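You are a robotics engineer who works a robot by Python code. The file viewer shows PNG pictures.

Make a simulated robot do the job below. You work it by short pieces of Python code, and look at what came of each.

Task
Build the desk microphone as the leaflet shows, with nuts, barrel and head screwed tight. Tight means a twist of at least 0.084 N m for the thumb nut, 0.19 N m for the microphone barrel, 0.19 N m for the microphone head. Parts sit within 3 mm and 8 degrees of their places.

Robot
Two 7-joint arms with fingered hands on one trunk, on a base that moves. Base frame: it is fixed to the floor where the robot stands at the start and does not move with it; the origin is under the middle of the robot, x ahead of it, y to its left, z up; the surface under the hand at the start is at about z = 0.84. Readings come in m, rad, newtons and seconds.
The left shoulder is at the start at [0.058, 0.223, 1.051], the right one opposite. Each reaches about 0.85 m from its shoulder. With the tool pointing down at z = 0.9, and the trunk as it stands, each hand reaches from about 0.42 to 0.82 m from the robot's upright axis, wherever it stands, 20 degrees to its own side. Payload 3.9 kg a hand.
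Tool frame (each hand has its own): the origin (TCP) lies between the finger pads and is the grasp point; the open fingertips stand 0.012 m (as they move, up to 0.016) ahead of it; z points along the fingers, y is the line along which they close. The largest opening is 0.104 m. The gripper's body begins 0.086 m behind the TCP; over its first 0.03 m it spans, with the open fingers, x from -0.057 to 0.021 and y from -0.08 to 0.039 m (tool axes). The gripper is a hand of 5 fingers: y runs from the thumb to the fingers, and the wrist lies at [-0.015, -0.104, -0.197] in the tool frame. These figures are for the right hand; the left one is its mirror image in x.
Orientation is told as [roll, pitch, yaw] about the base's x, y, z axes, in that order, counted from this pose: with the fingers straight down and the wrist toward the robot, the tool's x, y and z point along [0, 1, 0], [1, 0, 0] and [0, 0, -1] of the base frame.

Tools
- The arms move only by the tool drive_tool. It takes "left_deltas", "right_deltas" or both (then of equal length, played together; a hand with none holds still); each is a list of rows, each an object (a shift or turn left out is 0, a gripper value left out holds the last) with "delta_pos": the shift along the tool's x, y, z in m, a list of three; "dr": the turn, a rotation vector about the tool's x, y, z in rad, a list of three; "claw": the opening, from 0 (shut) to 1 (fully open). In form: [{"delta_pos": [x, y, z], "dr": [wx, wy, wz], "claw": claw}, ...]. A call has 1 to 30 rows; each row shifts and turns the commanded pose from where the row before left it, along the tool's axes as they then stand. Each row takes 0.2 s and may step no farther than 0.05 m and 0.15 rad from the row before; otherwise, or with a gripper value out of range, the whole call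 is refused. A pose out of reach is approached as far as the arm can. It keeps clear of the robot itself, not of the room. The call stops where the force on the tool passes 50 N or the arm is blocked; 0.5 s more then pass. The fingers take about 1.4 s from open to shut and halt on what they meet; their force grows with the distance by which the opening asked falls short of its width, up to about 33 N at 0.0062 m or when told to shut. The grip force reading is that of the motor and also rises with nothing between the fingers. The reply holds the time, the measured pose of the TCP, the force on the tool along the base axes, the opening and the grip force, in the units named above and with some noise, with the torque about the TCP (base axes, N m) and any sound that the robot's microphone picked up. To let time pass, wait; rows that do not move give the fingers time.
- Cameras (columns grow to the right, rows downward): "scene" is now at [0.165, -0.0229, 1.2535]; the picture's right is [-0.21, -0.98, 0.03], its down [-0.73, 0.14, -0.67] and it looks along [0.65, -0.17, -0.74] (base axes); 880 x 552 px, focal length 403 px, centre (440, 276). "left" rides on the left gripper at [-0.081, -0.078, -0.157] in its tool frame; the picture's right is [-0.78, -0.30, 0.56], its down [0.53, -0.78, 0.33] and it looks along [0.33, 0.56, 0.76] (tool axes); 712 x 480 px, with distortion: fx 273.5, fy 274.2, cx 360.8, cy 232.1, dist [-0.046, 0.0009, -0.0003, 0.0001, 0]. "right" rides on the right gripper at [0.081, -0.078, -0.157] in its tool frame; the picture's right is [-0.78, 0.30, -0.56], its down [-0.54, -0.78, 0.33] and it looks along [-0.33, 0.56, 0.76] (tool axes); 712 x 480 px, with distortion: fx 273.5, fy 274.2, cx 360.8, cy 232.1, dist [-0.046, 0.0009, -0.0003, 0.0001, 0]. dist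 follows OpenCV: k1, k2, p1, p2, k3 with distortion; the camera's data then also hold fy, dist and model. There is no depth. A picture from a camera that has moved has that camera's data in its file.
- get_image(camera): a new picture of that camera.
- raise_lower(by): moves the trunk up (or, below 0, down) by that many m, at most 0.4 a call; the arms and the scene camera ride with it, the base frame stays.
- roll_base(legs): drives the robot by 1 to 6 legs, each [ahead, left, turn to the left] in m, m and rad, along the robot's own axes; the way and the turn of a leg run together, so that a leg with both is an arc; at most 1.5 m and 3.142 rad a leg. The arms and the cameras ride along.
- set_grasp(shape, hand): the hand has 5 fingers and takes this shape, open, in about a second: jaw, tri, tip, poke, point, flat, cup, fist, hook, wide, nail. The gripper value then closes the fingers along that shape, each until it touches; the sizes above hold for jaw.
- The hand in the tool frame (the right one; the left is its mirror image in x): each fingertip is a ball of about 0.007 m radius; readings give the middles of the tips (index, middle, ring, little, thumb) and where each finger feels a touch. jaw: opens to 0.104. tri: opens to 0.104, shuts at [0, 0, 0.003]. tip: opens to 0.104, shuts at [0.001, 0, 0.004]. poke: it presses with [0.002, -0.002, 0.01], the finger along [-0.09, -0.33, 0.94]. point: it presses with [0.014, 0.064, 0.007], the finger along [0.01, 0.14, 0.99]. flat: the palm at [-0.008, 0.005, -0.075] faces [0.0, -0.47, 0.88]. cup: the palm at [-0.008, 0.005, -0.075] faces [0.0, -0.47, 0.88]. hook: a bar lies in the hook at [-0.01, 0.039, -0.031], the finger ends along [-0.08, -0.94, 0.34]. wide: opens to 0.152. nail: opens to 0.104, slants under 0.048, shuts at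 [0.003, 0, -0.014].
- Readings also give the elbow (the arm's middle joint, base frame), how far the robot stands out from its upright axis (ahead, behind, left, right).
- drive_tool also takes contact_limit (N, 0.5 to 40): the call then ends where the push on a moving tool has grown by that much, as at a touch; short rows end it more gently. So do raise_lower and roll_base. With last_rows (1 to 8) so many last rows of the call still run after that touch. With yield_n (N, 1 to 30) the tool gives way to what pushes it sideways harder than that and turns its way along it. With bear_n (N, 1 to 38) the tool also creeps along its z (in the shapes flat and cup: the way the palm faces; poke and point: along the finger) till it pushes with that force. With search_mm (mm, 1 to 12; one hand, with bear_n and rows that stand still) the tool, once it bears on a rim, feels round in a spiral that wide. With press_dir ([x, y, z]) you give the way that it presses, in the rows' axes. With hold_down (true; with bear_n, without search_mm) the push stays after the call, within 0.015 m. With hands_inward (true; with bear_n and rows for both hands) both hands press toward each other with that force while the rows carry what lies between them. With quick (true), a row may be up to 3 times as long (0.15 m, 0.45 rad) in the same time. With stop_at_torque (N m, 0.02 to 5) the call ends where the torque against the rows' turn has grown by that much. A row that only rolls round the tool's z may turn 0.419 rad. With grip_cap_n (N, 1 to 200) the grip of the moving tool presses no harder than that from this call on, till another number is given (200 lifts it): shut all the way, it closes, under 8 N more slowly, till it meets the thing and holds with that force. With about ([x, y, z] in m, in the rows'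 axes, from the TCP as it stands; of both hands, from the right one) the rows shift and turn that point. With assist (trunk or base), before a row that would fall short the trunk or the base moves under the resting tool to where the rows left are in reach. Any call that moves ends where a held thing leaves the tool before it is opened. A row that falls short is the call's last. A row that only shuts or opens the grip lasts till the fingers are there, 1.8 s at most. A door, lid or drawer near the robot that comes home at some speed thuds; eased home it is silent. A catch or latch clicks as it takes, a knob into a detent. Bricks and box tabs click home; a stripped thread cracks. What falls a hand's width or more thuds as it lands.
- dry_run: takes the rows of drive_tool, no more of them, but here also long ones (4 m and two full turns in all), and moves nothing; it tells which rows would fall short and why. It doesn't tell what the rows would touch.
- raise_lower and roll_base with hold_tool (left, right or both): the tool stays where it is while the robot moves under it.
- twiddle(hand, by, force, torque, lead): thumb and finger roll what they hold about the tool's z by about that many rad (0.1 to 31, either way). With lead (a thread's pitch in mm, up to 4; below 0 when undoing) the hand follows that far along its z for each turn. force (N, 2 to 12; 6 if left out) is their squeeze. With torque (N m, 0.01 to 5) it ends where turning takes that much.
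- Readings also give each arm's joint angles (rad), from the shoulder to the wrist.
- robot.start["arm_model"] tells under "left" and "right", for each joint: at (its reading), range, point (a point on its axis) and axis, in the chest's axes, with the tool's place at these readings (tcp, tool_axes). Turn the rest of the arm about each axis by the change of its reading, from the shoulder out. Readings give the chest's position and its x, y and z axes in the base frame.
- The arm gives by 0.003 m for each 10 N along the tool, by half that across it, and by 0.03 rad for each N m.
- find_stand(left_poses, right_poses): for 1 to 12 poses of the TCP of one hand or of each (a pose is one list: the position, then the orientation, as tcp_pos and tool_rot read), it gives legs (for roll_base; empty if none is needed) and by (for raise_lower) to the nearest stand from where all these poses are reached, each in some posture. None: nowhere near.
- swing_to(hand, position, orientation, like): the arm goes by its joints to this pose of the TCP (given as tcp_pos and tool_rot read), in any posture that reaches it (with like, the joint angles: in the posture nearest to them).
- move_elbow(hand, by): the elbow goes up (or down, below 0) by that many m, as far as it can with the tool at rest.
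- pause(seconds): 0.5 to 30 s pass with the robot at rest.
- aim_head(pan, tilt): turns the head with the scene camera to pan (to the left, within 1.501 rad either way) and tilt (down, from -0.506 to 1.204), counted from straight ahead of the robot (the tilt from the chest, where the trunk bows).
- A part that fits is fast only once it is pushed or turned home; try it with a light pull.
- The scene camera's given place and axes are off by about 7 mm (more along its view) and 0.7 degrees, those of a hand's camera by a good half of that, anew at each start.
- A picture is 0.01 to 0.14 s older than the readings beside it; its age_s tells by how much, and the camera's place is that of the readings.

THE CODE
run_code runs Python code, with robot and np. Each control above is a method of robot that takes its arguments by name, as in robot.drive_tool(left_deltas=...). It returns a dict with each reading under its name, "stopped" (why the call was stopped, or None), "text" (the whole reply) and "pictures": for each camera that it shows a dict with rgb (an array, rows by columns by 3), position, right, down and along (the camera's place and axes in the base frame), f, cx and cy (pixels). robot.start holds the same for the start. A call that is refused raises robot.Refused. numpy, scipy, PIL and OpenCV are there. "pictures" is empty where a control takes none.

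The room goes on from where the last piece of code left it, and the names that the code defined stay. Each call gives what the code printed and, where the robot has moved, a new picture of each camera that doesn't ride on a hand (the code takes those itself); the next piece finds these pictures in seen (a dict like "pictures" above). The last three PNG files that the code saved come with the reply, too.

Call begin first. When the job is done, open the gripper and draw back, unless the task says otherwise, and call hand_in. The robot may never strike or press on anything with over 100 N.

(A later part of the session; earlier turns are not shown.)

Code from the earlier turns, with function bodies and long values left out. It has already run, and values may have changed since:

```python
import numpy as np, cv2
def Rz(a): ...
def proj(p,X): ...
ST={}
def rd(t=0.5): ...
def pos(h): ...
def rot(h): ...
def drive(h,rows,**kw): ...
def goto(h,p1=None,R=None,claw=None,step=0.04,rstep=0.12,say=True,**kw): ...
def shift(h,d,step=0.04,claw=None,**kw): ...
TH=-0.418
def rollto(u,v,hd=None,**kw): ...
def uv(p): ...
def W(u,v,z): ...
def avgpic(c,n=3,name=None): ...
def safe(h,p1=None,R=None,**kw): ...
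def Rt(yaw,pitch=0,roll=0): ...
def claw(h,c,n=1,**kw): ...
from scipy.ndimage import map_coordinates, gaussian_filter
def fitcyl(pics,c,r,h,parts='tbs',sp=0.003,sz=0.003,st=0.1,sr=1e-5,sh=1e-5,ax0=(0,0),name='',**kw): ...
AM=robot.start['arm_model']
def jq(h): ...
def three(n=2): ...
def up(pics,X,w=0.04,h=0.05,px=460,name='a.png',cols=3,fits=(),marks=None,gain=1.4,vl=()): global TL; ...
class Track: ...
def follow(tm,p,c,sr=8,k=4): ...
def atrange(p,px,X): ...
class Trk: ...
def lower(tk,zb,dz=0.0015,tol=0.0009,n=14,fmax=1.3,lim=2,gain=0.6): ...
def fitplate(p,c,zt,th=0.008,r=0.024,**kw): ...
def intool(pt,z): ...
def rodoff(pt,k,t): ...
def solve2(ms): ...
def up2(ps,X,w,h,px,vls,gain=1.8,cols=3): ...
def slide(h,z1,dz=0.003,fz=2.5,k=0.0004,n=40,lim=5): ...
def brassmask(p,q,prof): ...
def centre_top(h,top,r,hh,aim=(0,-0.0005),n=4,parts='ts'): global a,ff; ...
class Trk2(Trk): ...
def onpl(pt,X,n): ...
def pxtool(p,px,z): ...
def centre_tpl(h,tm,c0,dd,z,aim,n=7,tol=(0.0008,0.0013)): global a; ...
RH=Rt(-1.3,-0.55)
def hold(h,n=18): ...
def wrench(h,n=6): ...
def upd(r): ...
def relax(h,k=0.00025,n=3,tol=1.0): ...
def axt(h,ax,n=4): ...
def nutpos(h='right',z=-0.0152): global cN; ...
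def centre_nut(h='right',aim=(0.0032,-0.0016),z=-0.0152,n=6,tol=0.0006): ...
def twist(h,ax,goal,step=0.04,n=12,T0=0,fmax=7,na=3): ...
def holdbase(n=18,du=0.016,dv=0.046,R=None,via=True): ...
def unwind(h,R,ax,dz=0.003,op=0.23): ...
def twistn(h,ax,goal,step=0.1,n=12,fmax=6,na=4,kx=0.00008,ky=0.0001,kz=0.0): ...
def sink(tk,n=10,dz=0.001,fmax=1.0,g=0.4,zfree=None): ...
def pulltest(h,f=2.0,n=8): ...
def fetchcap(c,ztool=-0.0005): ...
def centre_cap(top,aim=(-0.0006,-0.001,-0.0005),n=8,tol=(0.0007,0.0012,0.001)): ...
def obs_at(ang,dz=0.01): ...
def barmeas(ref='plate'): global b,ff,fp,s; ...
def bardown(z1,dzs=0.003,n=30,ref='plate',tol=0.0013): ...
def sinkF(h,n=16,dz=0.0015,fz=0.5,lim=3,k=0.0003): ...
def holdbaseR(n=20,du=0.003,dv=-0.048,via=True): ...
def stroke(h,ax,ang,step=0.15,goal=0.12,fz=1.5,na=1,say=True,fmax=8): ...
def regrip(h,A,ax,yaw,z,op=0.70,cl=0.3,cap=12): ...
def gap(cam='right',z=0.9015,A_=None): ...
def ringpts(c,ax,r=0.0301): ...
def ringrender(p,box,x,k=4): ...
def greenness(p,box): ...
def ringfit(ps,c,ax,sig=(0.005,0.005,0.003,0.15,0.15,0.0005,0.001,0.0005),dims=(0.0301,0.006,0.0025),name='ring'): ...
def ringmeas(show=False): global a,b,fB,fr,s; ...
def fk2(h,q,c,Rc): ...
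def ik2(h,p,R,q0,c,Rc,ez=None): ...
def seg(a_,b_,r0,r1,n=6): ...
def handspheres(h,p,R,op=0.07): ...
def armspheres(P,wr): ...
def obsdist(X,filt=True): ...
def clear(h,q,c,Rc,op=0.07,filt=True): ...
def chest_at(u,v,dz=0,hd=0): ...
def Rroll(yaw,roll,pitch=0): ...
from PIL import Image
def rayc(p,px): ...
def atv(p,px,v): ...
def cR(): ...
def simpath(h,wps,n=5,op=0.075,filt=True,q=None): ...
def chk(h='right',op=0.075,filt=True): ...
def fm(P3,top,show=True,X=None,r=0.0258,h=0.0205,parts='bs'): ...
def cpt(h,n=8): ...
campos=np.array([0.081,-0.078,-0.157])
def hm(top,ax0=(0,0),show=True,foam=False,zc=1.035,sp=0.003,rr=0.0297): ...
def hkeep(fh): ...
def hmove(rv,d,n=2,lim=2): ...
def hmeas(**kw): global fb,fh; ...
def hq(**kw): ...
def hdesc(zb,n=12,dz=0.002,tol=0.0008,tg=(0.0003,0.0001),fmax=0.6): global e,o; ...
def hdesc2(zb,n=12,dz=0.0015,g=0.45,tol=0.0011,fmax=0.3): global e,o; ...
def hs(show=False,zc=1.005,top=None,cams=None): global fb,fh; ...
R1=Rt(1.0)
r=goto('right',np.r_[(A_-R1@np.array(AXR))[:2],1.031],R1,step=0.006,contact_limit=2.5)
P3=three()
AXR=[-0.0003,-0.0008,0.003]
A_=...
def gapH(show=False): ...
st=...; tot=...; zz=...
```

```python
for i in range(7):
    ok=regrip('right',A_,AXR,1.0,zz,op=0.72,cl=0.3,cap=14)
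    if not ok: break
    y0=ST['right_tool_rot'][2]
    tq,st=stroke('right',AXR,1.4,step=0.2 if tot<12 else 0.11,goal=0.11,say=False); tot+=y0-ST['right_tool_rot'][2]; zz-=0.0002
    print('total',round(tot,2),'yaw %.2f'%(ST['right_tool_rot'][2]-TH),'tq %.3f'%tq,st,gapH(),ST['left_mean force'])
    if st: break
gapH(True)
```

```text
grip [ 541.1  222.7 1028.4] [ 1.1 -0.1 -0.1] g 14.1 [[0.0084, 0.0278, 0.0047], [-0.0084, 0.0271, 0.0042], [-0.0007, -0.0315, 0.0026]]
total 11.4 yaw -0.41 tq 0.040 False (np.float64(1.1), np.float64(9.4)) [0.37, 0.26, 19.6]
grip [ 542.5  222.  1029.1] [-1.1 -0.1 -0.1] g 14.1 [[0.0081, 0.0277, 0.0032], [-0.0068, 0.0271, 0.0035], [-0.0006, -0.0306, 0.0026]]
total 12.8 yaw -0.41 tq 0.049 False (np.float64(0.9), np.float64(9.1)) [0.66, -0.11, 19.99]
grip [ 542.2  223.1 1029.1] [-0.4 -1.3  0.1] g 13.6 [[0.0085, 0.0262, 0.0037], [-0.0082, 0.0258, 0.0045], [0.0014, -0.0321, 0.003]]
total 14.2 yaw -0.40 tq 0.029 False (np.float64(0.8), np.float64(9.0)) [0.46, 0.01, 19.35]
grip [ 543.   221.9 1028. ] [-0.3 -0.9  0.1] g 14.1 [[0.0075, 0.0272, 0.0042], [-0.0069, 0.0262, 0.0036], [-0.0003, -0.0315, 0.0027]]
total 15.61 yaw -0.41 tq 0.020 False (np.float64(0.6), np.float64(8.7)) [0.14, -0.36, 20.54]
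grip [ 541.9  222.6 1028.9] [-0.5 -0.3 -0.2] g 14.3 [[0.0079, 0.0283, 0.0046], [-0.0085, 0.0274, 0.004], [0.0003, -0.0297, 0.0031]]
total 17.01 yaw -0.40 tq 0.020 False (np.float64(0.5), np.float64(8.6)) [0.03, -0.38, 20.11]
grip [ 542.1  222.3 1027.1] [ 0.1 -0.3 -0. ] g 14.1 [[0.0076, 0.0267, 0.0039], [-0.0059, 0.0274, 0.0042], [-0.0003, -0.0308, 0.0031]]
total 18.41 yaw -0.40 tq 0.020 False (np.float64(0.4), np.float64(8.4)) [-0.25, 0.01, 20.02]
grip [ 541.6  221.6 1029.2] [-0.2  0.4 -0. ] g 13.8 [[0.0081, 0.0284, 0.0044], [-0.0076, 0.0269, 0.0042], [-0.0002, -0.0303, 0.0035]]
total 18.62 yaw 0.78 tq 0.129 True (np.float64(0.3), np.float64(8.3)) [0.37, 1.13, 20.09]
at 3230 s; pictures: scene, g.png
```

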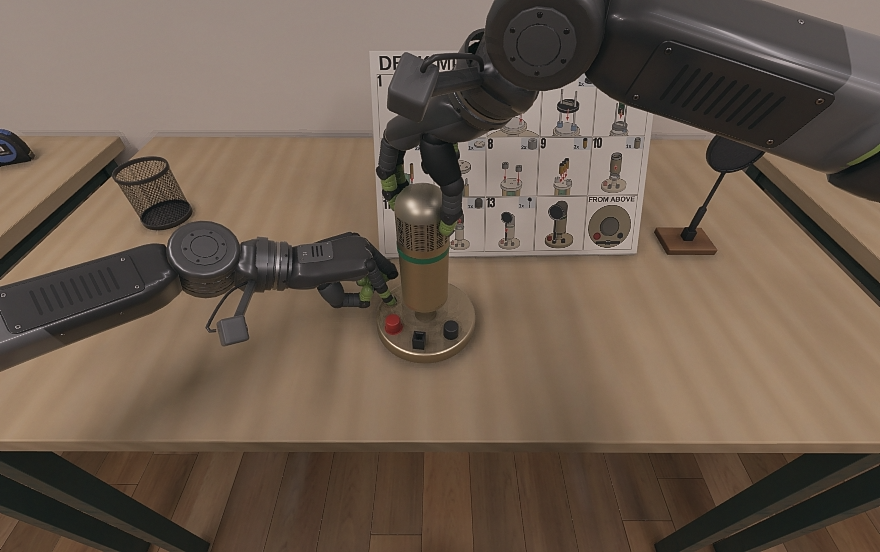

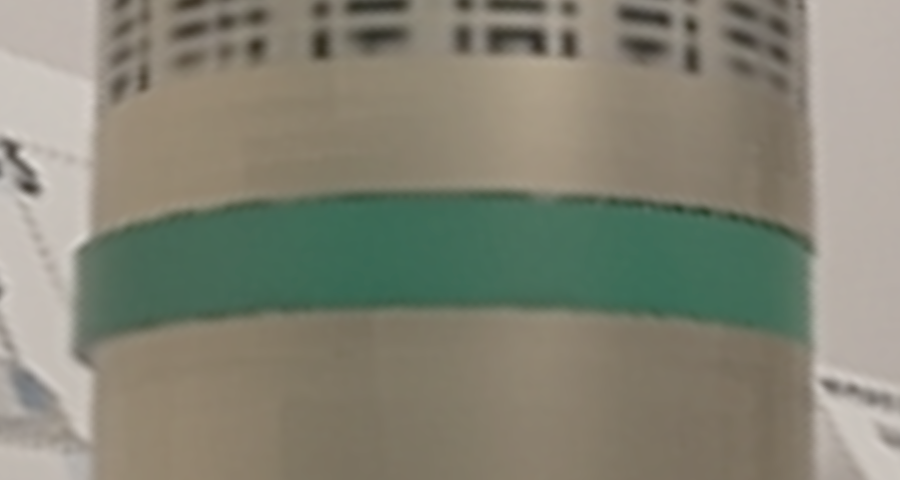

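```python
claw('right',0.3,n=2,grip_cap_n=18); rd()
tq,st=stroke('right',AXR,0.8,step=0.04,goal=0.265,na=4)
tq,F=axt('right',AXR,8); print('final tq',tq,F,ST['left_mean force'])
P3=three(); up(P3,W(0.54,0.222,0.95),w=0.16,h=0.24,px=440)
```

```text
yaw 0.74 tq 0.180 [ 0.7  0.9 -2.1] w 0.0493 z 1.0283  
yaw 0.70 tq 0.213 [ 0.8  0.4 -1.5] w 0.0493 z 1.0283  
yaw 0.67 tq 0.247 [-0.   0.8  0.1] w 0.0493 z 1.0285  
yaw 0.62 tq 0.258 [-2.3  1.1 -1.3] w 0.0483 z 1.0279  
yaw 0.59 tq 0.271 [-2.1 -1.  -3.5] w 0.0487 z 1.0278  
final tq 0.22244357674573567 [-0.5475 -2.0837  3.3163] [1.19, 0.64, 20.0]
at 3251 s; pictures: scene, a.png
```

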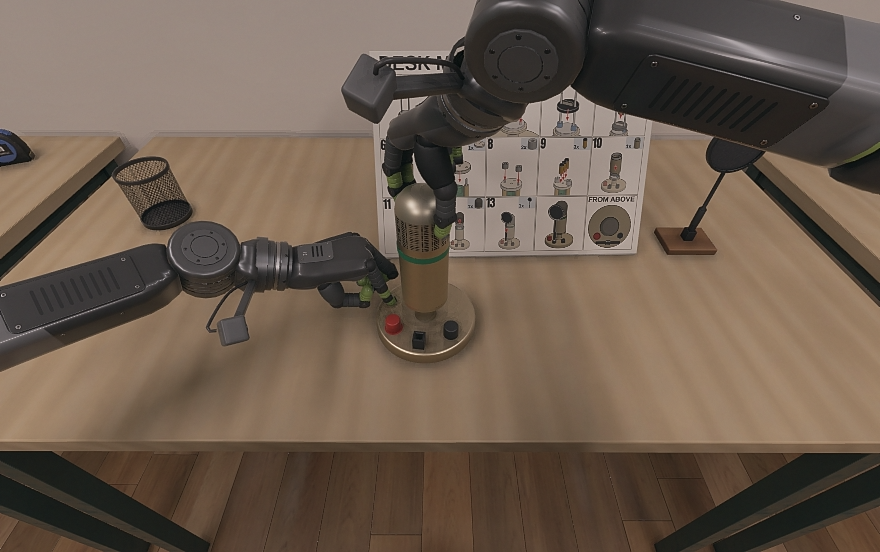

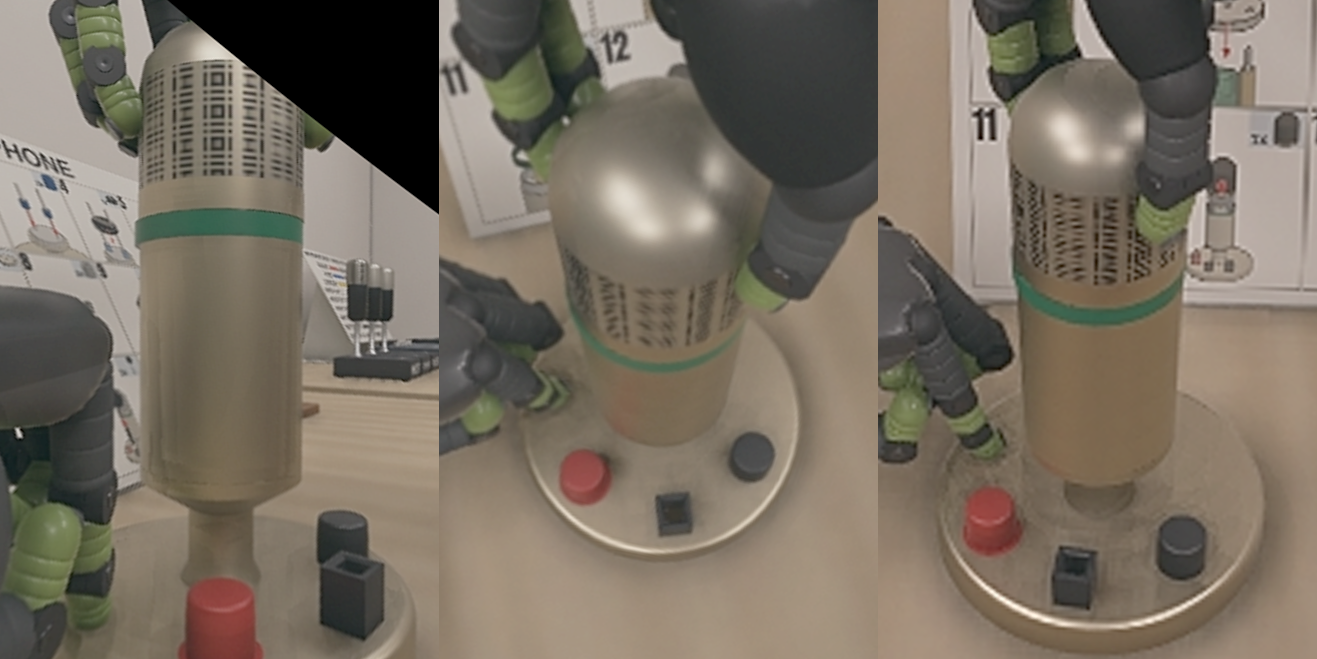

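```python
def prof(z0=1.005,z1=1.02):
    p=avgpic('left',3); A=W(0.5403,0.2217,0)
    d=(p['position']-A)*[1,1,0]; d/=np.linalg.norm(d); ans=np.arange(-0.7,0.7,0.005); zs=np.arange(z0,z1,0.0003); out=[]
    for an in ans:
        q=proj(p,A+0.0297*Rz(an)@d+np.outer(zs,[0,0,1])); out.append(map_coordinates(np.asarray(p['rgb'])[...,0].astype(float),[q[:,1],q[:,0]],order=1).mean())
    out=np.array(out); return out-gaussian_filter(out,25)
def ang(a,b):
    c=[np.mean(a[60:-60]*np.roll(b,k)[60:-60]) for k in range(-30,31)]; return round((np.argmax(c)-30)*0.005,3)
p0=prof()
drive('right',[{'dr':[0,0,-0.03]}]*2+[{}]*2,about=AXR)
ok=regrip('right',A_,AXR,0.9,1.027,op=0.72,cl=0.3,cap=20); print('after release',ang(p0,prof()))
for i in range(14):
    tq,st=stroke('right',AXR,0.04,step=0.04,goal=0.29,na=4); print('    head turned',ang(p0,prof()))
    if st: break
tq,F=axt('right',AXR,8); print('final tq',tq,F,ST['left_mean force'])
```

```text
grip [ 543.   222.  1026.2] [-0.9 -1.4 -0. ] g 19.8 [[0.0076, 0.0265, 0.0035], [-0.0075, 0.0262, 0.0036], [0.0005, -0.0318, 0.0029]]
after release 0.0
yaw 0.87 tq 0.292 [-1.2 -1.3 -1. ] w 0.0474 z 1.026  
    head turned 0.01
final tq 0.3149973284249343 [-0.305  -2.4688  0.6975] [0.52, 1.04, 19.99]
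at 3267 s; pictures: scene
```

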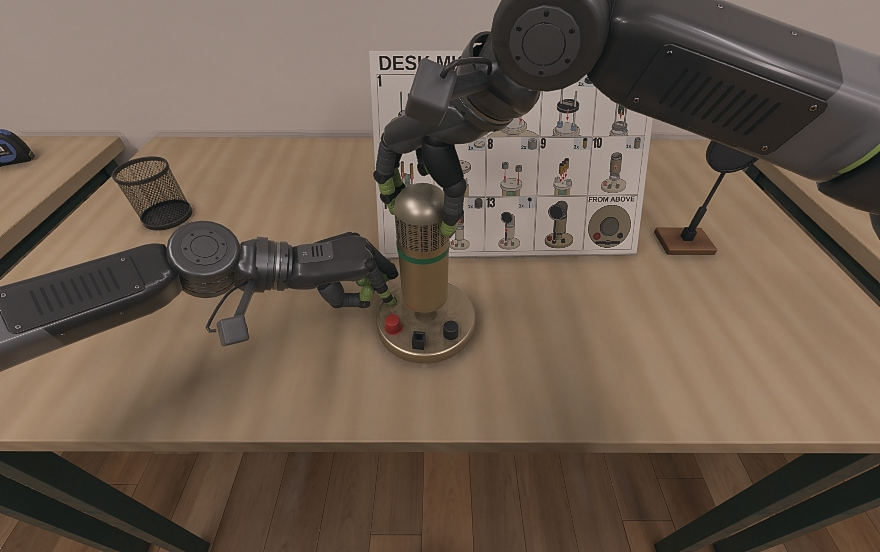

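```python
claw('right',0.3,n=2,grip_cap_n=6); claw('right',0.76); rd(); print(ST['right_touch'],ST['right_mean force'],'head turned',ang(p0,prof()))
shift('right',[0,0,0.07],step=0.012,contact_limit=3); chk()
safe('right',W(0.50,0.08,1.11),Rt(0.6),step=0.025)
shift('left',[0,0,0.012],step=0.003); shift('left',W(0.002,0.03,0.03),step=0.01); chk('left',0.02)
P3=three(); up(P3,W(0.52,0.222,0.88),w=0.12,h=0.10,px=480)
```

```text
None [0.0, -0.03, 0.09] head turned 0.015
  at [0.5404 0.2233 1.0939] elb [ 0.382 -0.131  1.184] [(0.175, 'upper-table'), (0.22, 'fing-leaf'), (0.26, 'palm-leaf')] F [-0.4  0.1  0.3]
R t=3276 p [ 0.4924 -0.1308  1.1133] rpy [-0.004 -0.005  0.184] F [-0.2, -1.4, -0.7] T [0.01, -0.02, 0.0] w 0.08 g 0.0 | stop: None
  off by 0.0045 m 0.007 rad
  at [0.5629 0.3057 0.8939] elb [0.294 0.695 1.029] [(0.083, 'palm-table'), (0.102, 'wrist-table'), (0.103, 'fing-leaf')] F [ 0.2 -0.2  0.2]
at 3279 s; pictures: scene, a.png
```

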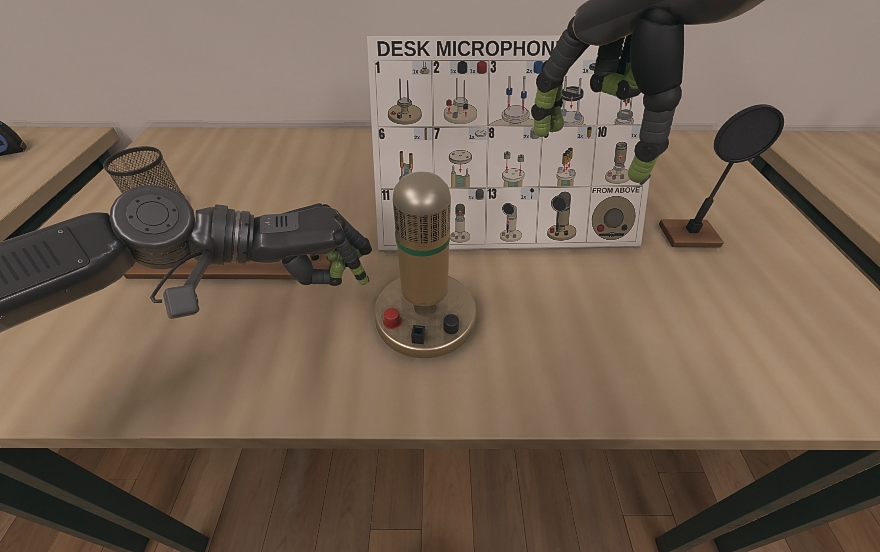

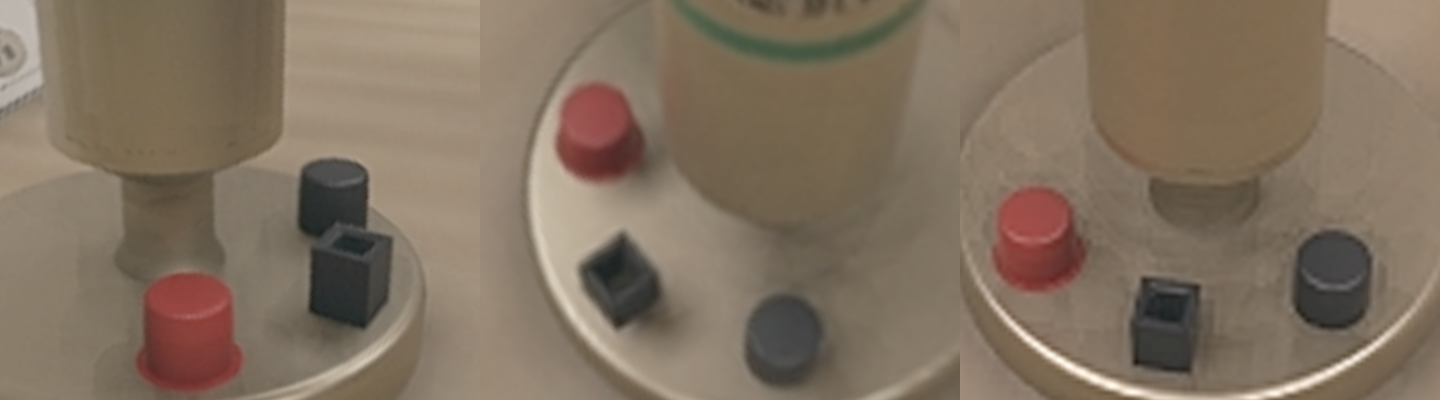

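```python
safe('left',W(0.54,0.40,0.98),RH,step=0.02); safe('left',W(0.42,0.55,1.10),Rt(-1.0,-0.2)); chk('left',0.02)
qh=np.array(jq('right'))
def tryp(h,X,R,stands,q0s,op=0.03,filt=False):
    out=[]
    for st_ in stands:
        c,Rc=chest_at(*st_)
        for q0_ in q0s:
            q,e=ik2(h,X,R,q0_,c,Rc)
            if e<0.002:
                rg=np.array(AM[h]['range']); mg=np.minimum(q-rg[:,0],rg[:,1]-q).min()
                out.append((st_,clear(h,q,c,Rc,op,filt)[:2],round(mg,2),uv(fk2(h,q,c,Rc)[2][3]).round(2),q.round(2)))
    return out
for roll in [1.1,1.3]:
    print('roll',roll)
    for x in tryp('right',W(0.706,-0.214,0.905),Rroll(-1.57,roll),[(0.03,0.1,0),(0.03,0.0,0),(0.03,-0.1,0),(0.03,0.0,0.07)],[qh,np.array([0.9,0.5,-0.5,1.6,0,0,0])]): print(x)
    print()
    for x in tryp('right',W(0.49,0.227,0.912),Rroll(-1.68,roll),[(-0.15,0.45,0),(-0.15,0.33,0),(-0.1,0.4,0.07)],[qh,np.array([0.9,0.5,-0.5,1.6,0,0,0])]): print(x)
```

```text
L t=3281 p [0.6553 0.146  0.9799] rpy [ 0.004 -0.551 -1.721] F [-1.1, 0.4, 0.4] T [-0.03, -0.03, 0.0] w 0.0 g 0.1 | stop: None
L t=3284 p [0.6066 0.3316 1.1042] rpy [-0.002 -0.195 -1.421] F [-0.5, 0.1, 0.9] T [0.0, 0.02, 0.03] w 0.0 g 0.0 | stop: None
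  off by 0.0043 m 0.006 rad
  at [0.4198 0.5492 1.1042] elb [0.142 0.757 1.077] [(0.151, 'upper-table'), (0.173, 'fore-table'), (0.314, 'palm-table')] F [-0.  -0.1 -0.2]
roll 1.1
((0.03, 0.1, 0), [(-0.081, 'upper-table'), (-0.078, 'fore-table')], np.float64(0.46), array([ 0.3 , -0.24,  0.82]), array([ 0.87,  0.4 , -0.44,  1.73, -0.39, -1.55,  2.19]))
((0.03, 0.1, 0), [(-0.116, 'upper-table'), (-0.113, 'fore-table')], np.float64(0.45), array([ 0.29, -0.14,  0.79]), array([ 0.77,  0.05, -0.08,  1.73, -0.65, -1.36,  1.86]))
((0.03, 0.0, 0), [(-0.098, 'upper-table'), (-0.095, 'fore-table')], np.float64(0.42), array([ 0.31, -0.24,  0.81]), array([ 0.86,  0.08, -0.44,  1.67, -0.67, -1.59,  2.12]))
((0.03, 0.0, 0), [(-0.106, 'upper-table'), (-0.103, 'fore-table')], np.float64(0.39), array([ 0.3 , -0.21,  0.8 ]), array([ 0.83, -0.01, -0.34,  1.67, -0.76, -1.52,  2.04]))
((0.03, -0.1, 0), [(-0.084, 'upper-table'), (-0.081, 'fore-table')], np.float64(0.28), array([ 0.32, -0.27,  0.82]), array([ 0.92, -0.12, -0.55,  1.51, -0.82, -1.65,  2.21]))
((0.03, -0.1, 0), [(-0.084, 'upper-table'), (-0.081, 'fore-table')], np.float64(0.28), array([ 0.32, -0.27,  0.82]), array([ 0.92, -0.12, -0.55,  1.51, -0.82, -1.65,  2.21]))
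((0.03, 0.0, 0.07), [(-0.031, 'upper-table'), (-0.028, 'fore-table')], np.float64(0.46), array([ 0.27, -0.23,  0.87]), array([ 0.72,  0.05, -0.44,  1.41, -0.72, -1.38,  2.3 ]))
((0.03, 0.0, 0.07), [(-0.037, 'upper-table'), (-0.034, 'fore-table')], np.float64(0.38), array([ 0.26, -0.21,  0.87]), array([ 0.69, -0.02, -0.33,  1.41, -0.81, -1.32,  2.23]))

((-0.15, 0.45, 0), [(-0.08, 'upper-table'), (-0.077, 'fore-table')], np.float64(0.15), array([0.14, 0.17, 0.83]), array([ 0.93,  0.23, -0.64,  1.76, -0.58, -1.86,  2.28]))
((-0.15, 0.45, 0), [(-0.115, 'upper-table'), (-0.112, 'fore-table')], np.float64(0.34), array([0.11, 0.26, 0.79]), array([ 0.78, -0.06, -0.33,  1.76, -0.89, -1.62,  2.02]))
((-0.15, 0.33, 0), [(-0.088, 'upper-table'), (-0.085, 'fore-table')], np.float64(0.19), array([0.13, 0.19, 0.82]), array([ 0.89, -0.21, -0.56,  1.54, -0.98, -1.78,  2.21]))
((-0.15, 0.33, 0), [(-0.088, 'upper-table'), (-0.085, 'fore-table')], np.float64(0.19), array([0.13, 0.19, 0.82]), array([ 0.89, -0.21, -0.56,  1.54, -0.98, -1.78,  2.21]))
((-0.1, 0.4, 0.07), [(-0.057, 'upper-table'), (-0.054, 'fore-table')], np.float64(0.34), array([0.1 , 0.19, 0.85]), array([ 0.59, -0.02, -0.54,  1.66, -0.9 , -1.66,  2.3 ]))
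((-0.1, 0.4, 0.07), [(-0.062, 'upper-table'), (-0.059, 'fore-table')], np.float64(0.31), array([0.09, 0.22, 0.84]), array([ 0.55, -0.09, -0.46,  1.66, -0.97, -1.59,  2.24]))
roll 1.3
((0.03, 0.1, 0), [(-0.123, 'upper-table'), (-0.12, 'fore-table')], np.float64(0.64), array([ 0.27, -0.19,  0.78]), array([ 0.71,  0.23, -0.26,  1.75, -0.65, -1.28,  2.22]))
((0.03, 0.1, 0), [(-0.132, 'upper-table'), (-0.129, 'fore-table')], np.float64(0.52), array([ 0.27, -0.16,  0.77]), array([ 0.68,  0.11, -0.14,  1.75, -0.71, -1.19,  2.11]))
((0.03, 0.0, 0), [(-0.116, 'upper-table'), (-0.113, 'fore-table')], np.float64(0.51), array([ 0.29, -0.25,  0.79]), array([ 0.78,  0.11, -0.47,  1.69, -0.79, -1.43,  2.32]))
((0.03, 0.0, 0), [(-0.125, 'upper-table'), (-0.122, 'fore-table')], np.float64(0.41), array([ 0.28, -0.22,  0.78]), array([ 0.73,  0.  , -0.36,  1.69, -0.87, -1.34,  2.24]))
((0.03, -0.1, 0), [(-0.103, 'upper-table'), (-0.1, 'fore-table')], np.float64(0.31), array([ 0.3 , -0.28,  0.8 ]), array([ 0.84, -0.09, -0.59,  1.52, -0.94, -1.52,  2.4 ]))
((0.03, -0.1, 0), [(-0.105, 'upper-table'), (-0.102, 'fore-table')], np.float64(0.28), array([ 0.3 , -0.27,  0.8 ]), array([ 0.82, -0.12, -0.55,  1.52, -0.98, -1.49,  2.38]))
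((0.03, 0.0, 0.07), [(-0.05, 'upper-table'), (-0.047, 'fore-table')], np.float64(0.42), array([ 0.24, -0.22,  0.86]), array([ 0.63,  0.02, -0.38,  1.41, -0.93, -1.19,  2.48]))
((0.03, 0.0, 0.07), [(-0.05, 'upper-table'), (-0.047, 'fore-table')], np.float64(0.41), array([ 0.24, -0.22,  0.86]), array([ 0.62,  0.01, -0.38,  1.41,  2.2 ,  1.19, -0.66]))

((-0.15, 0.45, 0), [(-0.122, 'upper-table'), (-0.119, 'fore-table')], np.float64(0.42), array([0.1 , 0.21, 0.78]), array([ 0.75,  0.1 , -0.49,  1.78, -0.88, -1.58,  2.32]))
((-0.15, 0.45, 0), [(-0.133, 'upper-table'), (-0.13, 'fore-table')], np.float64(0.37), array([0.09, 0.25, 0.77]), array([ 0.69, -0.03, -0.36,  1.78, -0.99, -1.46,  2.23]))
((-0.15, 0.33, 0), [(-0.106, 'upper-table'), (-0.103, 'fore-table')], np.float64(0.23), array([0.11, 0.17, 0.8 ]), array([ 0.81, -0.17, -0.62,  1.56, -1.08, -1.66,  2.4 ]))
((-0.15, 0.33, 0), [(-0.106, 'upper-table'), (-0.103, 'fore-table')], np.float64(0.23), array([0.11, 0.18, 0.8 ]), array([ 0.81, -0.17, -0.62,  1.56, -1.08, -1.66,  2.4 ]))
((-0.1, 0.4, 0.07), [(-0.074, 'upper-table'), (-0.071, 'fore-table')], np.float64(0.35), array([0.07, 0.21, 0.83]), array([ 0.48, -0.05, -0.5 ,  1.65, -1.1 , -1.46,  2.47]))
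((-0.1, 0.4, 0.07), [(-0.075, 'upper-table'), (-0.072, 'fore-table')], np.float64(0.32), array([0.07, 0.21, 0.83]), array([ 0.47, -0.08, -0.48,  1.65,  2.02,  1.44, -0.69]))
at 3284 s; pictures: scene
```

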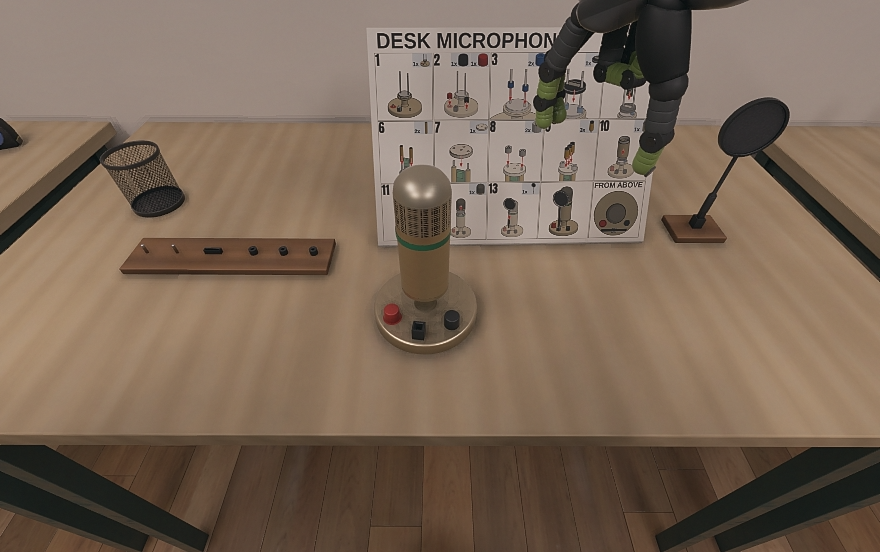

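```python
def clear2(h,q,c,Rc,op=0.03,filt=False,n=3):
    p,R,P=fk2(h,q,c,Rc); S=handspheres(h,p,R,op); S.update(armspheres(P,p+R@(np.array([-0.015 if h=='right' else 0.015,-0.104,-0.197]))))
    out={}
    def put(k,v): out[k]=min(out.get(k,9),v)
    for k,L in S.items():
        for X,r_ in L:
            x=uv(X)
            for o,dd in obsdist(X,filt).items(): put(k+'-'+o,dd-r_)
            if k!='fing':
                put(k+'-table',np.hypot(max(0,0.375-x[0]),max(0,x[2]-0.8405))-r_)
                put(k+'-mic',np.hypot(np.hypot(x[0]-0.5403,x[1]-0.2217),max(0,x[2]-1.03))-0.03-r_)
    return sorted([(round(float(v),3),k) for k,v in out.items()])[:n]
clear=lambda h,q,c,Rc,op=0.07,filt=True: clear2(h,q,c,Rc,op,filt)
for name,yaw,roll in [('shake',-1.57,1.2),('back',1.57,-1.0),('back',1.57,-1.2)]:
    print(name,roll)
    if name=='shake': S1=[(0.03,0.05,0.1),(0.03,0.05,0.15),(-0.03,0.05,0.1),(0.08,0.05,0.15)]; S2=[(-0.15,0.45,0.1),(-0.15,0.45,0.15),(-0.2,0.45,0.05)]; qq=[np.array([0.7,0.05,-0.44,1.41,-0.72,-1.38,2.3])]
    else: S1=[(0.03,-0.13,0),(0.03,-0.13,0.08),(0.03,0.0,0),(-0.05,-0.1,0)]; S2=[(-0.17,0.3,0),(-0.17,0.3,0.08),(-0.1,0.25,0)]; qq=[qh,np.array([1.5,0.5,-1.5,1.6,2.5,-0.5,-1.5])]
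    for x in tryp('right',W(0.706,-0.214,0.905),Rroll(yaw,roll),S1,qq): print(x)
    print()
    for x in tryp('right',W(0.49,0.227,0.912),Rroll(yaw-0.11,roll),S2,qq): print(x)
```

```text
shake 1.2
((0.03, 0.05, 0.1), [(0.03, 'fore-table'), (0.04, 'palm-table')], np.float64(0.46), array([ 0.23, -0.18,  0.89]), array([ 0.59,  0.05, -0.28,  1.32, -0.85, -1.11,  2.39]))
((0.03, 0.05, 0.15), [(0.04, 'palm-table'), (0.057, 'fing-leaf')], np.float64(0.38), array([ 0.22, -0.18,  0.96]), array([ 0.58,  0.05, -0.33,  1.03, -0.92, -0.99,  2.62]))
((-0.03, 0.05, 0.1), [(0.041, 'palm-table'), (0.056, 'fore-table')], np.float64(0.42), array([ 0.22, -0.17,  0.94]), array([ 0.8 ,  0.02, -0.28,  0.95, -0.89, -0.99,  2.52]))
((0.08, 0.05, 0.15), [(0.04, 'palm-table'), (0.049, 'fore-table')], np.float64(0.47), array([ 0.23, -0.19,  0.93]), array([ 0.41,  0.07, -0.3 ,  1.31, -0.91, -1.06,  2.51]))

((-0.15, 0.45, 0.1), [(0.047, 'palm-table'), (0.071, 'wrist-table')], np.float64(0.39), array([0.04, 0.24, 0.89]), array([ 0.57, -0.01, -0.39,  1.39, -0.95, -1.34,  2.46]))
((-0.15, 0.45, 0.15), [(0.048, 'palm-table'), (0.071, 'wrist-table')], np.float64(0.35), array([0.03, 0.25, 0.95]), array([ 0.54, -0.03, -0.4 ,  1.12, -1.  , -1.22,  2.66]))
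((-0.2, 0.45, 0.05), [(0.047, 'palm-table'), (0.071, 'wrist-table')], np.float64(0.39), array([0.05, 0.24, 0.86]), array([ 0.78, -0.01, -0.38,  1.37, -0.89, -1.39,  2.38]))
back -1.0
((0.03, -0.13, 0), [(0.057, 'cam-table'), (0.058, 'fing-leaf')], np.float64(0.88), array([ 0.35, -0.54,  0.96]), array([ 1.39,  0.65, -1.13,  1.63,  1.07, -0.69, -0.96]))
((0.03, -0.13, 0), [(0.057, 'cam-table'), (0.058, 'fing-leaf')], np.float64(0.88), array([ 0.35, -0.54,  0.98]), array([ 1.47,  0.68, -1.26,  1.63,  1.09, -0.62, -0.9 ]))
((0.03, -0.13, 0.08), [(0.057, 'cam-table'), (0.058, 'fing-leaf')], np.float64(0.93), array([ 0.31, -0.5 ,  1.  ]), array([ 1.12,  0.53, -1.11,  1.36,  1.16, -0.54, -1.24]))
((0.03, -0.13, 0.08), [(0.057, 'cam-table'), (0.058, 'fing-leaf')], np.float64(0.95), array([ 0.31, -0.51,  1.02]), array([ 1.18,  0.55, -1.2 ,  1.36,  1.18, -0.49, -1.2 ]))
((0.03, 0.0, 0), [(0.057, 'cam-table'), (0.058, 'fing-leaf')], np.float64(0.92), array([ 0.29, -0.47,  0.97]), array([ 1.32,  0.9 , -1.02,  1.59,  1.52, -0.66, -1.43]))
((0.03, 0.0, 0), [(0.057, 'cam-table'), (0.058, 'fing-leaf')], np.float64(0.92), array([ 0.29, -0.47,  0.98]), array([ 1.38,  0.93, -1.13,  1.59,  1.56, -0.61, -1.42]))
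((-0.05, -0.1, 0), [(0.057, 'cam-table'), (0.058, 'fing-leaf')], np.float64(0.94), array([ 0.29, -0.47,  0.98]), array([ 1.48,  0.54, -1.17,  1.22,  1.46, -0.62, -1.41]))
((-0.05, -0.1, 0), [(0.057, 'cam-table'), (0.058, 'fing-leaf')], np.float64(0.92), array([ 0.29, -0.47,  0.97]), array([ 1.44,  0.52, -1.08,  1.22,  1.4 , -0.67, -1.42]))

((-0.17, 0.3, 0), [(0.055, 'palm-mic'), (0.09, 'cam-table')], np.float64(0.77), array([ 0.15, -0.1 ,  0.96]), array([ 1.38,  0.63, -1.13,  1.74,  0.81, -0.8 , -0.66]))
((-0.17, 0.3, 0), [(0.055, 'palm-mic'), (0.09, 'cam-table')], np.float64(0.77), array([ 0.15, -0.1 ,  0.98]), array([ 1.46,  0.65, -1.24,  1.74,  0.82, -0.75, -0.59]))
((-0.17, 0.3, 0.08), [(0.055, 'palm-mic'), (0.09, 'cam-table')], np.float64(0.94), array([ 0.11, -0.07,  1.01]), array([ 1.13,  0.54, -1.16,  1.49,  0.79, -0.6 , -0.8 ]))
((-0.17, 0.3, 0.08), [(0.055, 'palm-mic'), (0.09, 'cam-table')], np.float64(0.98), array([ 0.12, -0.08,  1.05]), array([ 1.29,  0.58, -1.4 ,  1.49,  0.76, -0.49, -0.59]))
((-0.1, 0.25, 0), [(0.055, 'palm-mic'), (0.09, 'cam-table')], np.float64(0.53), array([ 0.23, -0.14,  0.97]), array([ 1.43,  0.6 , -1.25,  1.98,  0.6 , -0.95, -0.33]))
((-0.1, 0.25, 0), [(0.055, 'palm-mic'), (0.09, 'cam-table')], np.float64(0.53), array([ 0.23, -0.15,  0.99]), array([ 1.52,  0.62, -1.35,  1.98,  0.59, -0.91, -0.25]))
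back -1.2
((0.03, -0.13, 0), [(0.018, 'cam-table'), (0.037, 'upper-table')], np.float64(0.8), array([ 0.33, -0.54,  0.93]), array([ 1.26,  0.67, -1.07,  1.71,  0.8 , -0.56, -0.91]))
((0.03, -0.13, 0), [(0.018, 'cam-table'), (0.057, 'fing-leaf')], np.float64(0.8), array([ 0.33, -0.55,  0.96]), array([ 1.36,  0.71, -1.23,  1.71,  0.75, -0.49, -0.77]))
((0.03, -0.13, 0.08), [(0.018, 'cam-table'), (0.057, 'fing-leaf')], np.float64(0.96), array([ 0.29, -0.51,  0.98]), array([ 1.04,  0.56, -1.1 ,  1.42,  0.91, -0.35, -1.17]))
((0.03, -0.13, 0.08), [(0.018, 'cam-table'), (0.057, 'fing-leaf')], np.float64(0.97), array([ 0.29, -0.51,  0.99]), array([ 1.07,  0.57, -1.17,  1.42,  0.89, -0.32, -1.1 ]))
((0.03, 0.0, 0), [(0.018, 'cam-table'), (0.057, 'fing-leaf')], np.float64(0.84), array([ 0.27, -0.48,  0.97]), array([ 1.28,  0.97, -1.11,  1.67,  1.45, -0.39, -1.47]))
((0.03, 0.0, 0), [(0.018, 'cam-table'), (0.057, 'fing-leaf')], np.float64(0.84), array([ 0.27, -0.48,  0.95]), array([ 1.21,  0.94, -1.01,  1.67,  1.42, -0.44, -1.48]))
((-0.05, -0.1, 0), [(0.018, 'cam-table'), (0.057, 'fing-leaf')], np.float64(0.99), array([ 0.28, -0.49,  0.96]), array([ 1.41,  0.59, -1.18,  1.32,  1.3 , -0.41, -1.39]))
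((-0.05, -0.1, 0), [(0.018, 'cam-table'), (0.057, 'fing-leaf')], np.float64(0.98), array([ 0.28, -0.49,  0.95]), array([ 1.38,  0.58, -1.13,  1.32,  1.28, -0.44, -1.41]))

((-0.17, 0.3, 0), [(0.064, 'cam-table'), (0.069, 'palm-mic')], np.float64(0.7), array([ 0.14, -0.11,  0.95]), array([ 1.33,  0.66, -1.18,  1.81,  0.49, -0.69, -0.52]))
((-0.17, 0.3, 0), [(0.064, 'cam-table'), (0.069, 'palm-mic')], np.float64(0.7), array([ 0.14, -0.11,  0.97]), array([ 1.42,  0.69, -1.3 ,  1.81,  0.45, -0.65, -0.4 ]))
((-0.17, 0.3, 0.08), [(0.064, 'cam-table'), (0.069, 'palm-mic')], np.float64(0.95), array([ 0.09, -0.08,  0.98]), array([ 1.04,  0.55, -1.15,  1.54,  0.42, -0.47, -0.64]))
((-0.17, 0.3, 0.08), [(0.064, 'cam-table'), (0.069, 'palm-mic')], np.float64(0.97), array([ 0.1 , -0.08,  1.  ]), array([ 1.09,  0.57, -1.22,  1.54,  0.38, -0.46, -0.54]))
((-0.1, 0.25, 0), [(0.064, 'cam-table'), (0.069, 'palm-mic')], np.float64(0.47), array([ 0.21, -0.13,  0.91]), array([ 1.22,  0.58, -1.13,  2.04,  0.3 , -0.95, -0.41]))
((-0.1, 0.25, 0), [(0.064, 'cam-table'), (0.069, 'palm-mic')], np.float64(0.47), array([ 0.22, -0.14,  0.94]), array([ 1.31,  0.61, -1.24,  2.04,  0.29, -0.92, -0.31]))
at 3284 s; pictures: none, as the robot has not moved
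```

```python
clear=lambda h,q,c,Rc,op=0.07,filt=True: clear2(h,q,c,Rc,op,filt)
safe('right',W(0.42,0.0,1.11),Rt(0.6),step=0.03)
claw('right',0.2,grip_cap_n=5)
rollto(0.07,-0.08); chk(op=0.02); chk('left',0.02)
upd(robot.aim_head(pan=-0.15,tilt=0.5))
wps=[(W(0.60,-0.34,0.98),Rt(0.45)),(W(0.70,-0.335,0.885),Rt(0.35))]
simpath('right',wps,op=0.02)
```

```text
R t=3285 p [ 0.3835 -0.1687  1.1079] rpy [-0.002  0.002  0.181] F [0.6, 0.6, 0.1] T [-0.01, -0.01, -0.02] w 0.08 g 0.0 | stop: None
base uv [ 0.0783 -0.0709 -0.416 ] None ['stops so far: 1']
  at [ 0.4535 -0.2716  1.1081] elb [ 0.276 -0.575  1.134] [(0.22, 'fing-filter'), (0.237, 'palm-filter'), (0.244, 'upper-table')] F [-0.3  0.   0.6]
  at [0.4409 0.2779 1.1038] elb [0.164 0.479 1.081] [(0.142, 'palm-mic'), (0.22, 'wrist-mic'), (0.254, 'upper-table')] F [-0.1  0.2 -0.3]
[ 0.6  -0.34  0.98] err 0.0 worst (0.088, 'fing-filter') end [(0.088, 'fing-filter'), (0.094, 'palm-filter'), (0.179, 'wrist-filter')] elbow [ 0.29  -0.576  1.074] [ 1.79  1.13 -1.26  1.84  1.52 -1.29  0.29]
[ 0.7   -0.335  0.885] err 0.0 worst (0.044, 'palm-filter') end [(0.05, 'palm-filter'), (0.057, 'fing-filter'), (0.084, 'wrist-filter')] elbow [ 0.349 -0.533  1.026] [ 1.55  0.9  -1.22  1.51  1.29 -1.14  0.26]
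at 3292 s; pictures: scene
```

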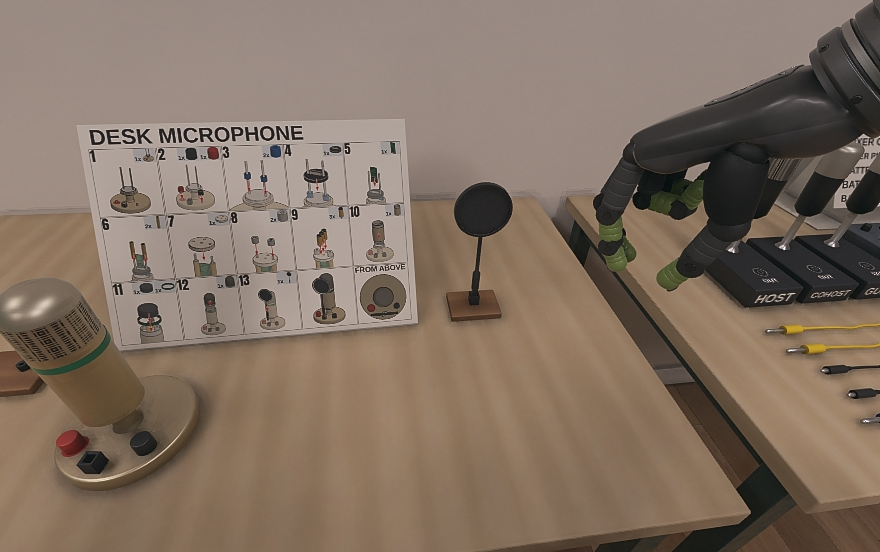

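```python
safe('left',W(0.38,0.30,1.12),Rt(-1.0,-0.2))
safe('right',W(0.60,-0.345,0.98),Rt(0.45),step=0.025); chk(op=0.02)
FA=avgpic('right',4)
safe('right',W(0.69,-0.34,0.89),Rt(0.35),step=0.02,contact_limit=4); chk(op=0.02)
FB=avgpic('right',4); FS=avgpic('scene',4)
print(uv(np.array(FA['position'])),uv(np.array(FB['position'])))
up([FA,FB,FS],W(0.706,-0.214,0.895),w=0.05,h=0.10,px=420,gain=2.2)
Image.fromarray(np.clip(FB['rgb'],0,255).astype('uint8')).save('r.png')
```

```text
L t=3293 p [0.4665 0.1181 1.1207] rpy [-0.002 -0.204 -1.417] F [0.0, -0.1, -0.1] T [-0.01, 0.05, 0.03] w 0.0 g 0.1 | stop: None
R t=3296 p [ 0.4103 -0.5569  0.977 ] rpy [-0.003  0.     0.029] F [0.5, -0.4, -0.6] T [-0.01, -0.01, -0.02] w 0.0202 g 0.2 | stop: None
  off by 0.0041 m 0.004 rad
  at [ 0.6007 -0.3432  0.9778] elb [ 0.286 -0.581  1.081] [(0.091, 'fing-filter'), (0.095, 'palm-filter'), (0.18, 'wrist-filter')] F [-0.1  0.1 -0.1]
R t=3302 p [ 0.4928 -0.5927  0.8902] rpy [ 0.002  0.001 -0.063] F [-0.4, 0.3, 0.7] T [0.04, 0.02, -0.03] w 0.0202 g 0.0 | stop: None
  at [ 0.6907 -0.3415  0.8904] elb [ 0.34  -0.549  1.055] [(0.052, 'palm-filter'), (0.057, 'fing-filter'), (0.095, 'wrist-filter')] F [0.1 0.2 0.2]
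[ 0.4966 -0.2997  1.1352] [ 0.5919 -0.2881  1.0501]
at 3303 s; pictures: scene, a.png, r.png
```

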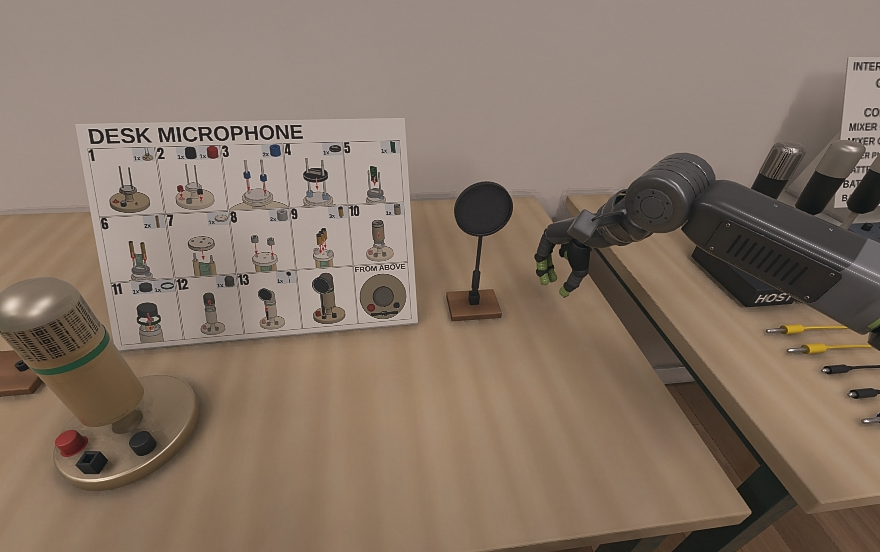

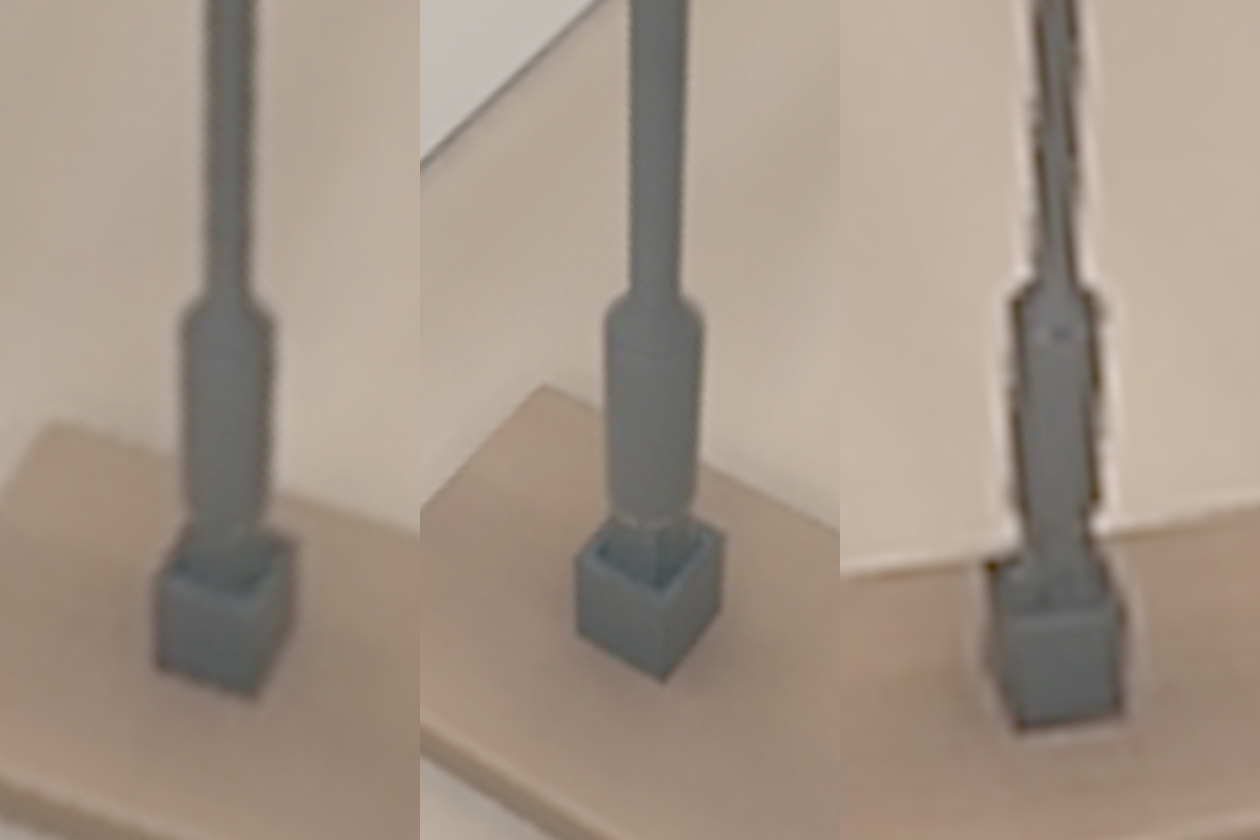

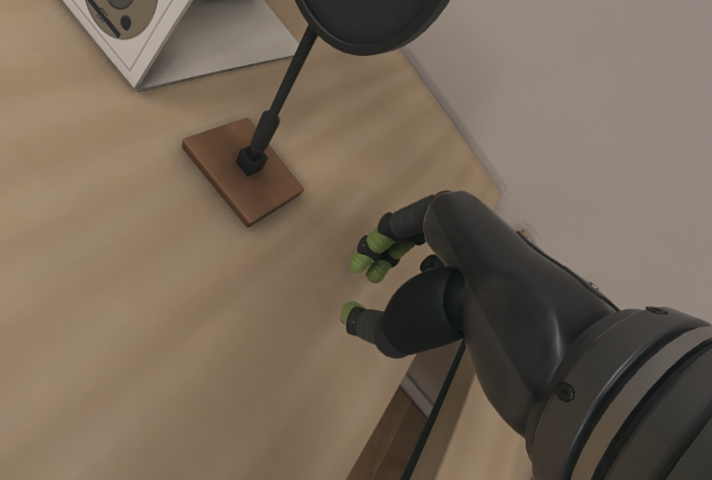

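```python
fk=fitcyl([FA,FB],W(0.707,-0.2145,0.911),0.0056,0.034,parts='s',sz=1e-5,st=0.03,sp=0.003,sr=0.0005,name='handle')
fs=fitcyl([FB,FA],W(0.707,-0.2145,0.965),0.003,0.05,parts='s',sz=1e-5,st=0.03,sp=0.003,sr=0.0005,name='stem')
fk2_=fitcyl([FS],W(0.707,-0.2145,0.911),0.0056,0.034,parts='s',sz=1e-5,st=0.03,sp=0.003,sr=0.0005,name='handle s')
Xc=fk['top']*[1,1,0]
mk=[Xc+[0,0,z] for z in (0.852,0.872,0.88,0.89,0.90,0.91,0.92)]
up([FA,FB,FS],W(0.706,-0.214,0.89),w=0.05,h=0.09,px=420,gain=2.2,fits=[fk],marks=mk)
c,Rc=chest_at(-0.03,-0.1,0)
for roll,pit in [(-1.1,0),(-1.15,0.08),(-1.2,0.1),(-1.2,0.15)]:
    R=Rroll(1.57,roll,pit); q,e=ik2('right',W(0.706,-0.214,0.897),R,np.array([1.41,0.59,-1.18,1.32,1.3,-0.41,-1.39]),c,Rc)
    print(roll,pit,round(e,4),clear('right',q,c,Rc,0.035,False),uv(W(0.706,-0.214,0.897)+R@campos).round(3),[uv(R@np.array(t)).round(4) for t in ([0.009,0.0126,0.004],[-0.009,0.0126,0.004],[0,-0.0126,0.003])])
```

```text
handle top [ 0.7102 -0.2145  0.911 ] bot [ 0.7105 -0.2144  0.877 ] lean(u,v) deg [-0.4 -0.2] r 0.0059 h 0.0340 {'n': [44, 44], 'inl': 88, 'med': 0.06}
stem top [ 0.7102 -0.2146  0.965 ] bot [ 0.7103 -0.2144  0.915 ] lean(u,v) deg [-0.1 -0.2] r 0.0029 h 0.0500 {'n': [48, 48], 'inl': 96, 'med': 0.06}
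handle s top [ 0.7069 -0.2149  0.911 ] bot [ 0.7069 -0.215   0.877 ] lean(u,v) deg [0.  0.2] r 0.0056 h 0.0340 {'n': [44], 'inl': 44, 'med': 0.1}
-1.1 0 0.0 [(0.03, 'cam-table'), (0.054, 'fing-leaf'), (0.06, 'fore-table')] [ 0.529 -0.292  0.896] [array([-0.0005,  0.0126, -0.0098]), array([0.0077, 0.0126, 0.0062]), array([ 0.0027, -0.0126, -0.0014])]
-1.15 0.08 0.0 [(0.027, 'cam-table'), (0.054, 'fing-leaf'), (0.06, 'fore-table')] [ 0.53  -0.292  0.893] [array([-0.    ,  0.0118, -0.0108]), array([0.0073, 0.0131, 0.0056]), array([ 0.0027, -0.0127, -0.0002])]
-1.2 0.1 0.0 [(0.019, 'cam-table'), (0.053, 'fing-leaf'), (0.058, 'fore-table')] [ 0.53  -0.293  0.886] [array([ 0.0005,  0.0116, -0.011 ]), array([0.007 , 0.0132, 0.0056]), array([ 0.0028, -0.0126,  0.0002])]
-1.2 0.15 0.0 [(0.024, 'cam-table'), (0.053, 'fing-leaf'), (0.058, 'fore-table')] [ 0.53  -0.294  0.89 ] [array([ 0.0005,  0.011 , -0.0116]), array([0.007 , 0.0135, 0.005 ]), array([ 0.0028, -0.0126,  0.0008])]
at 3303 s; pictures: a.png
```

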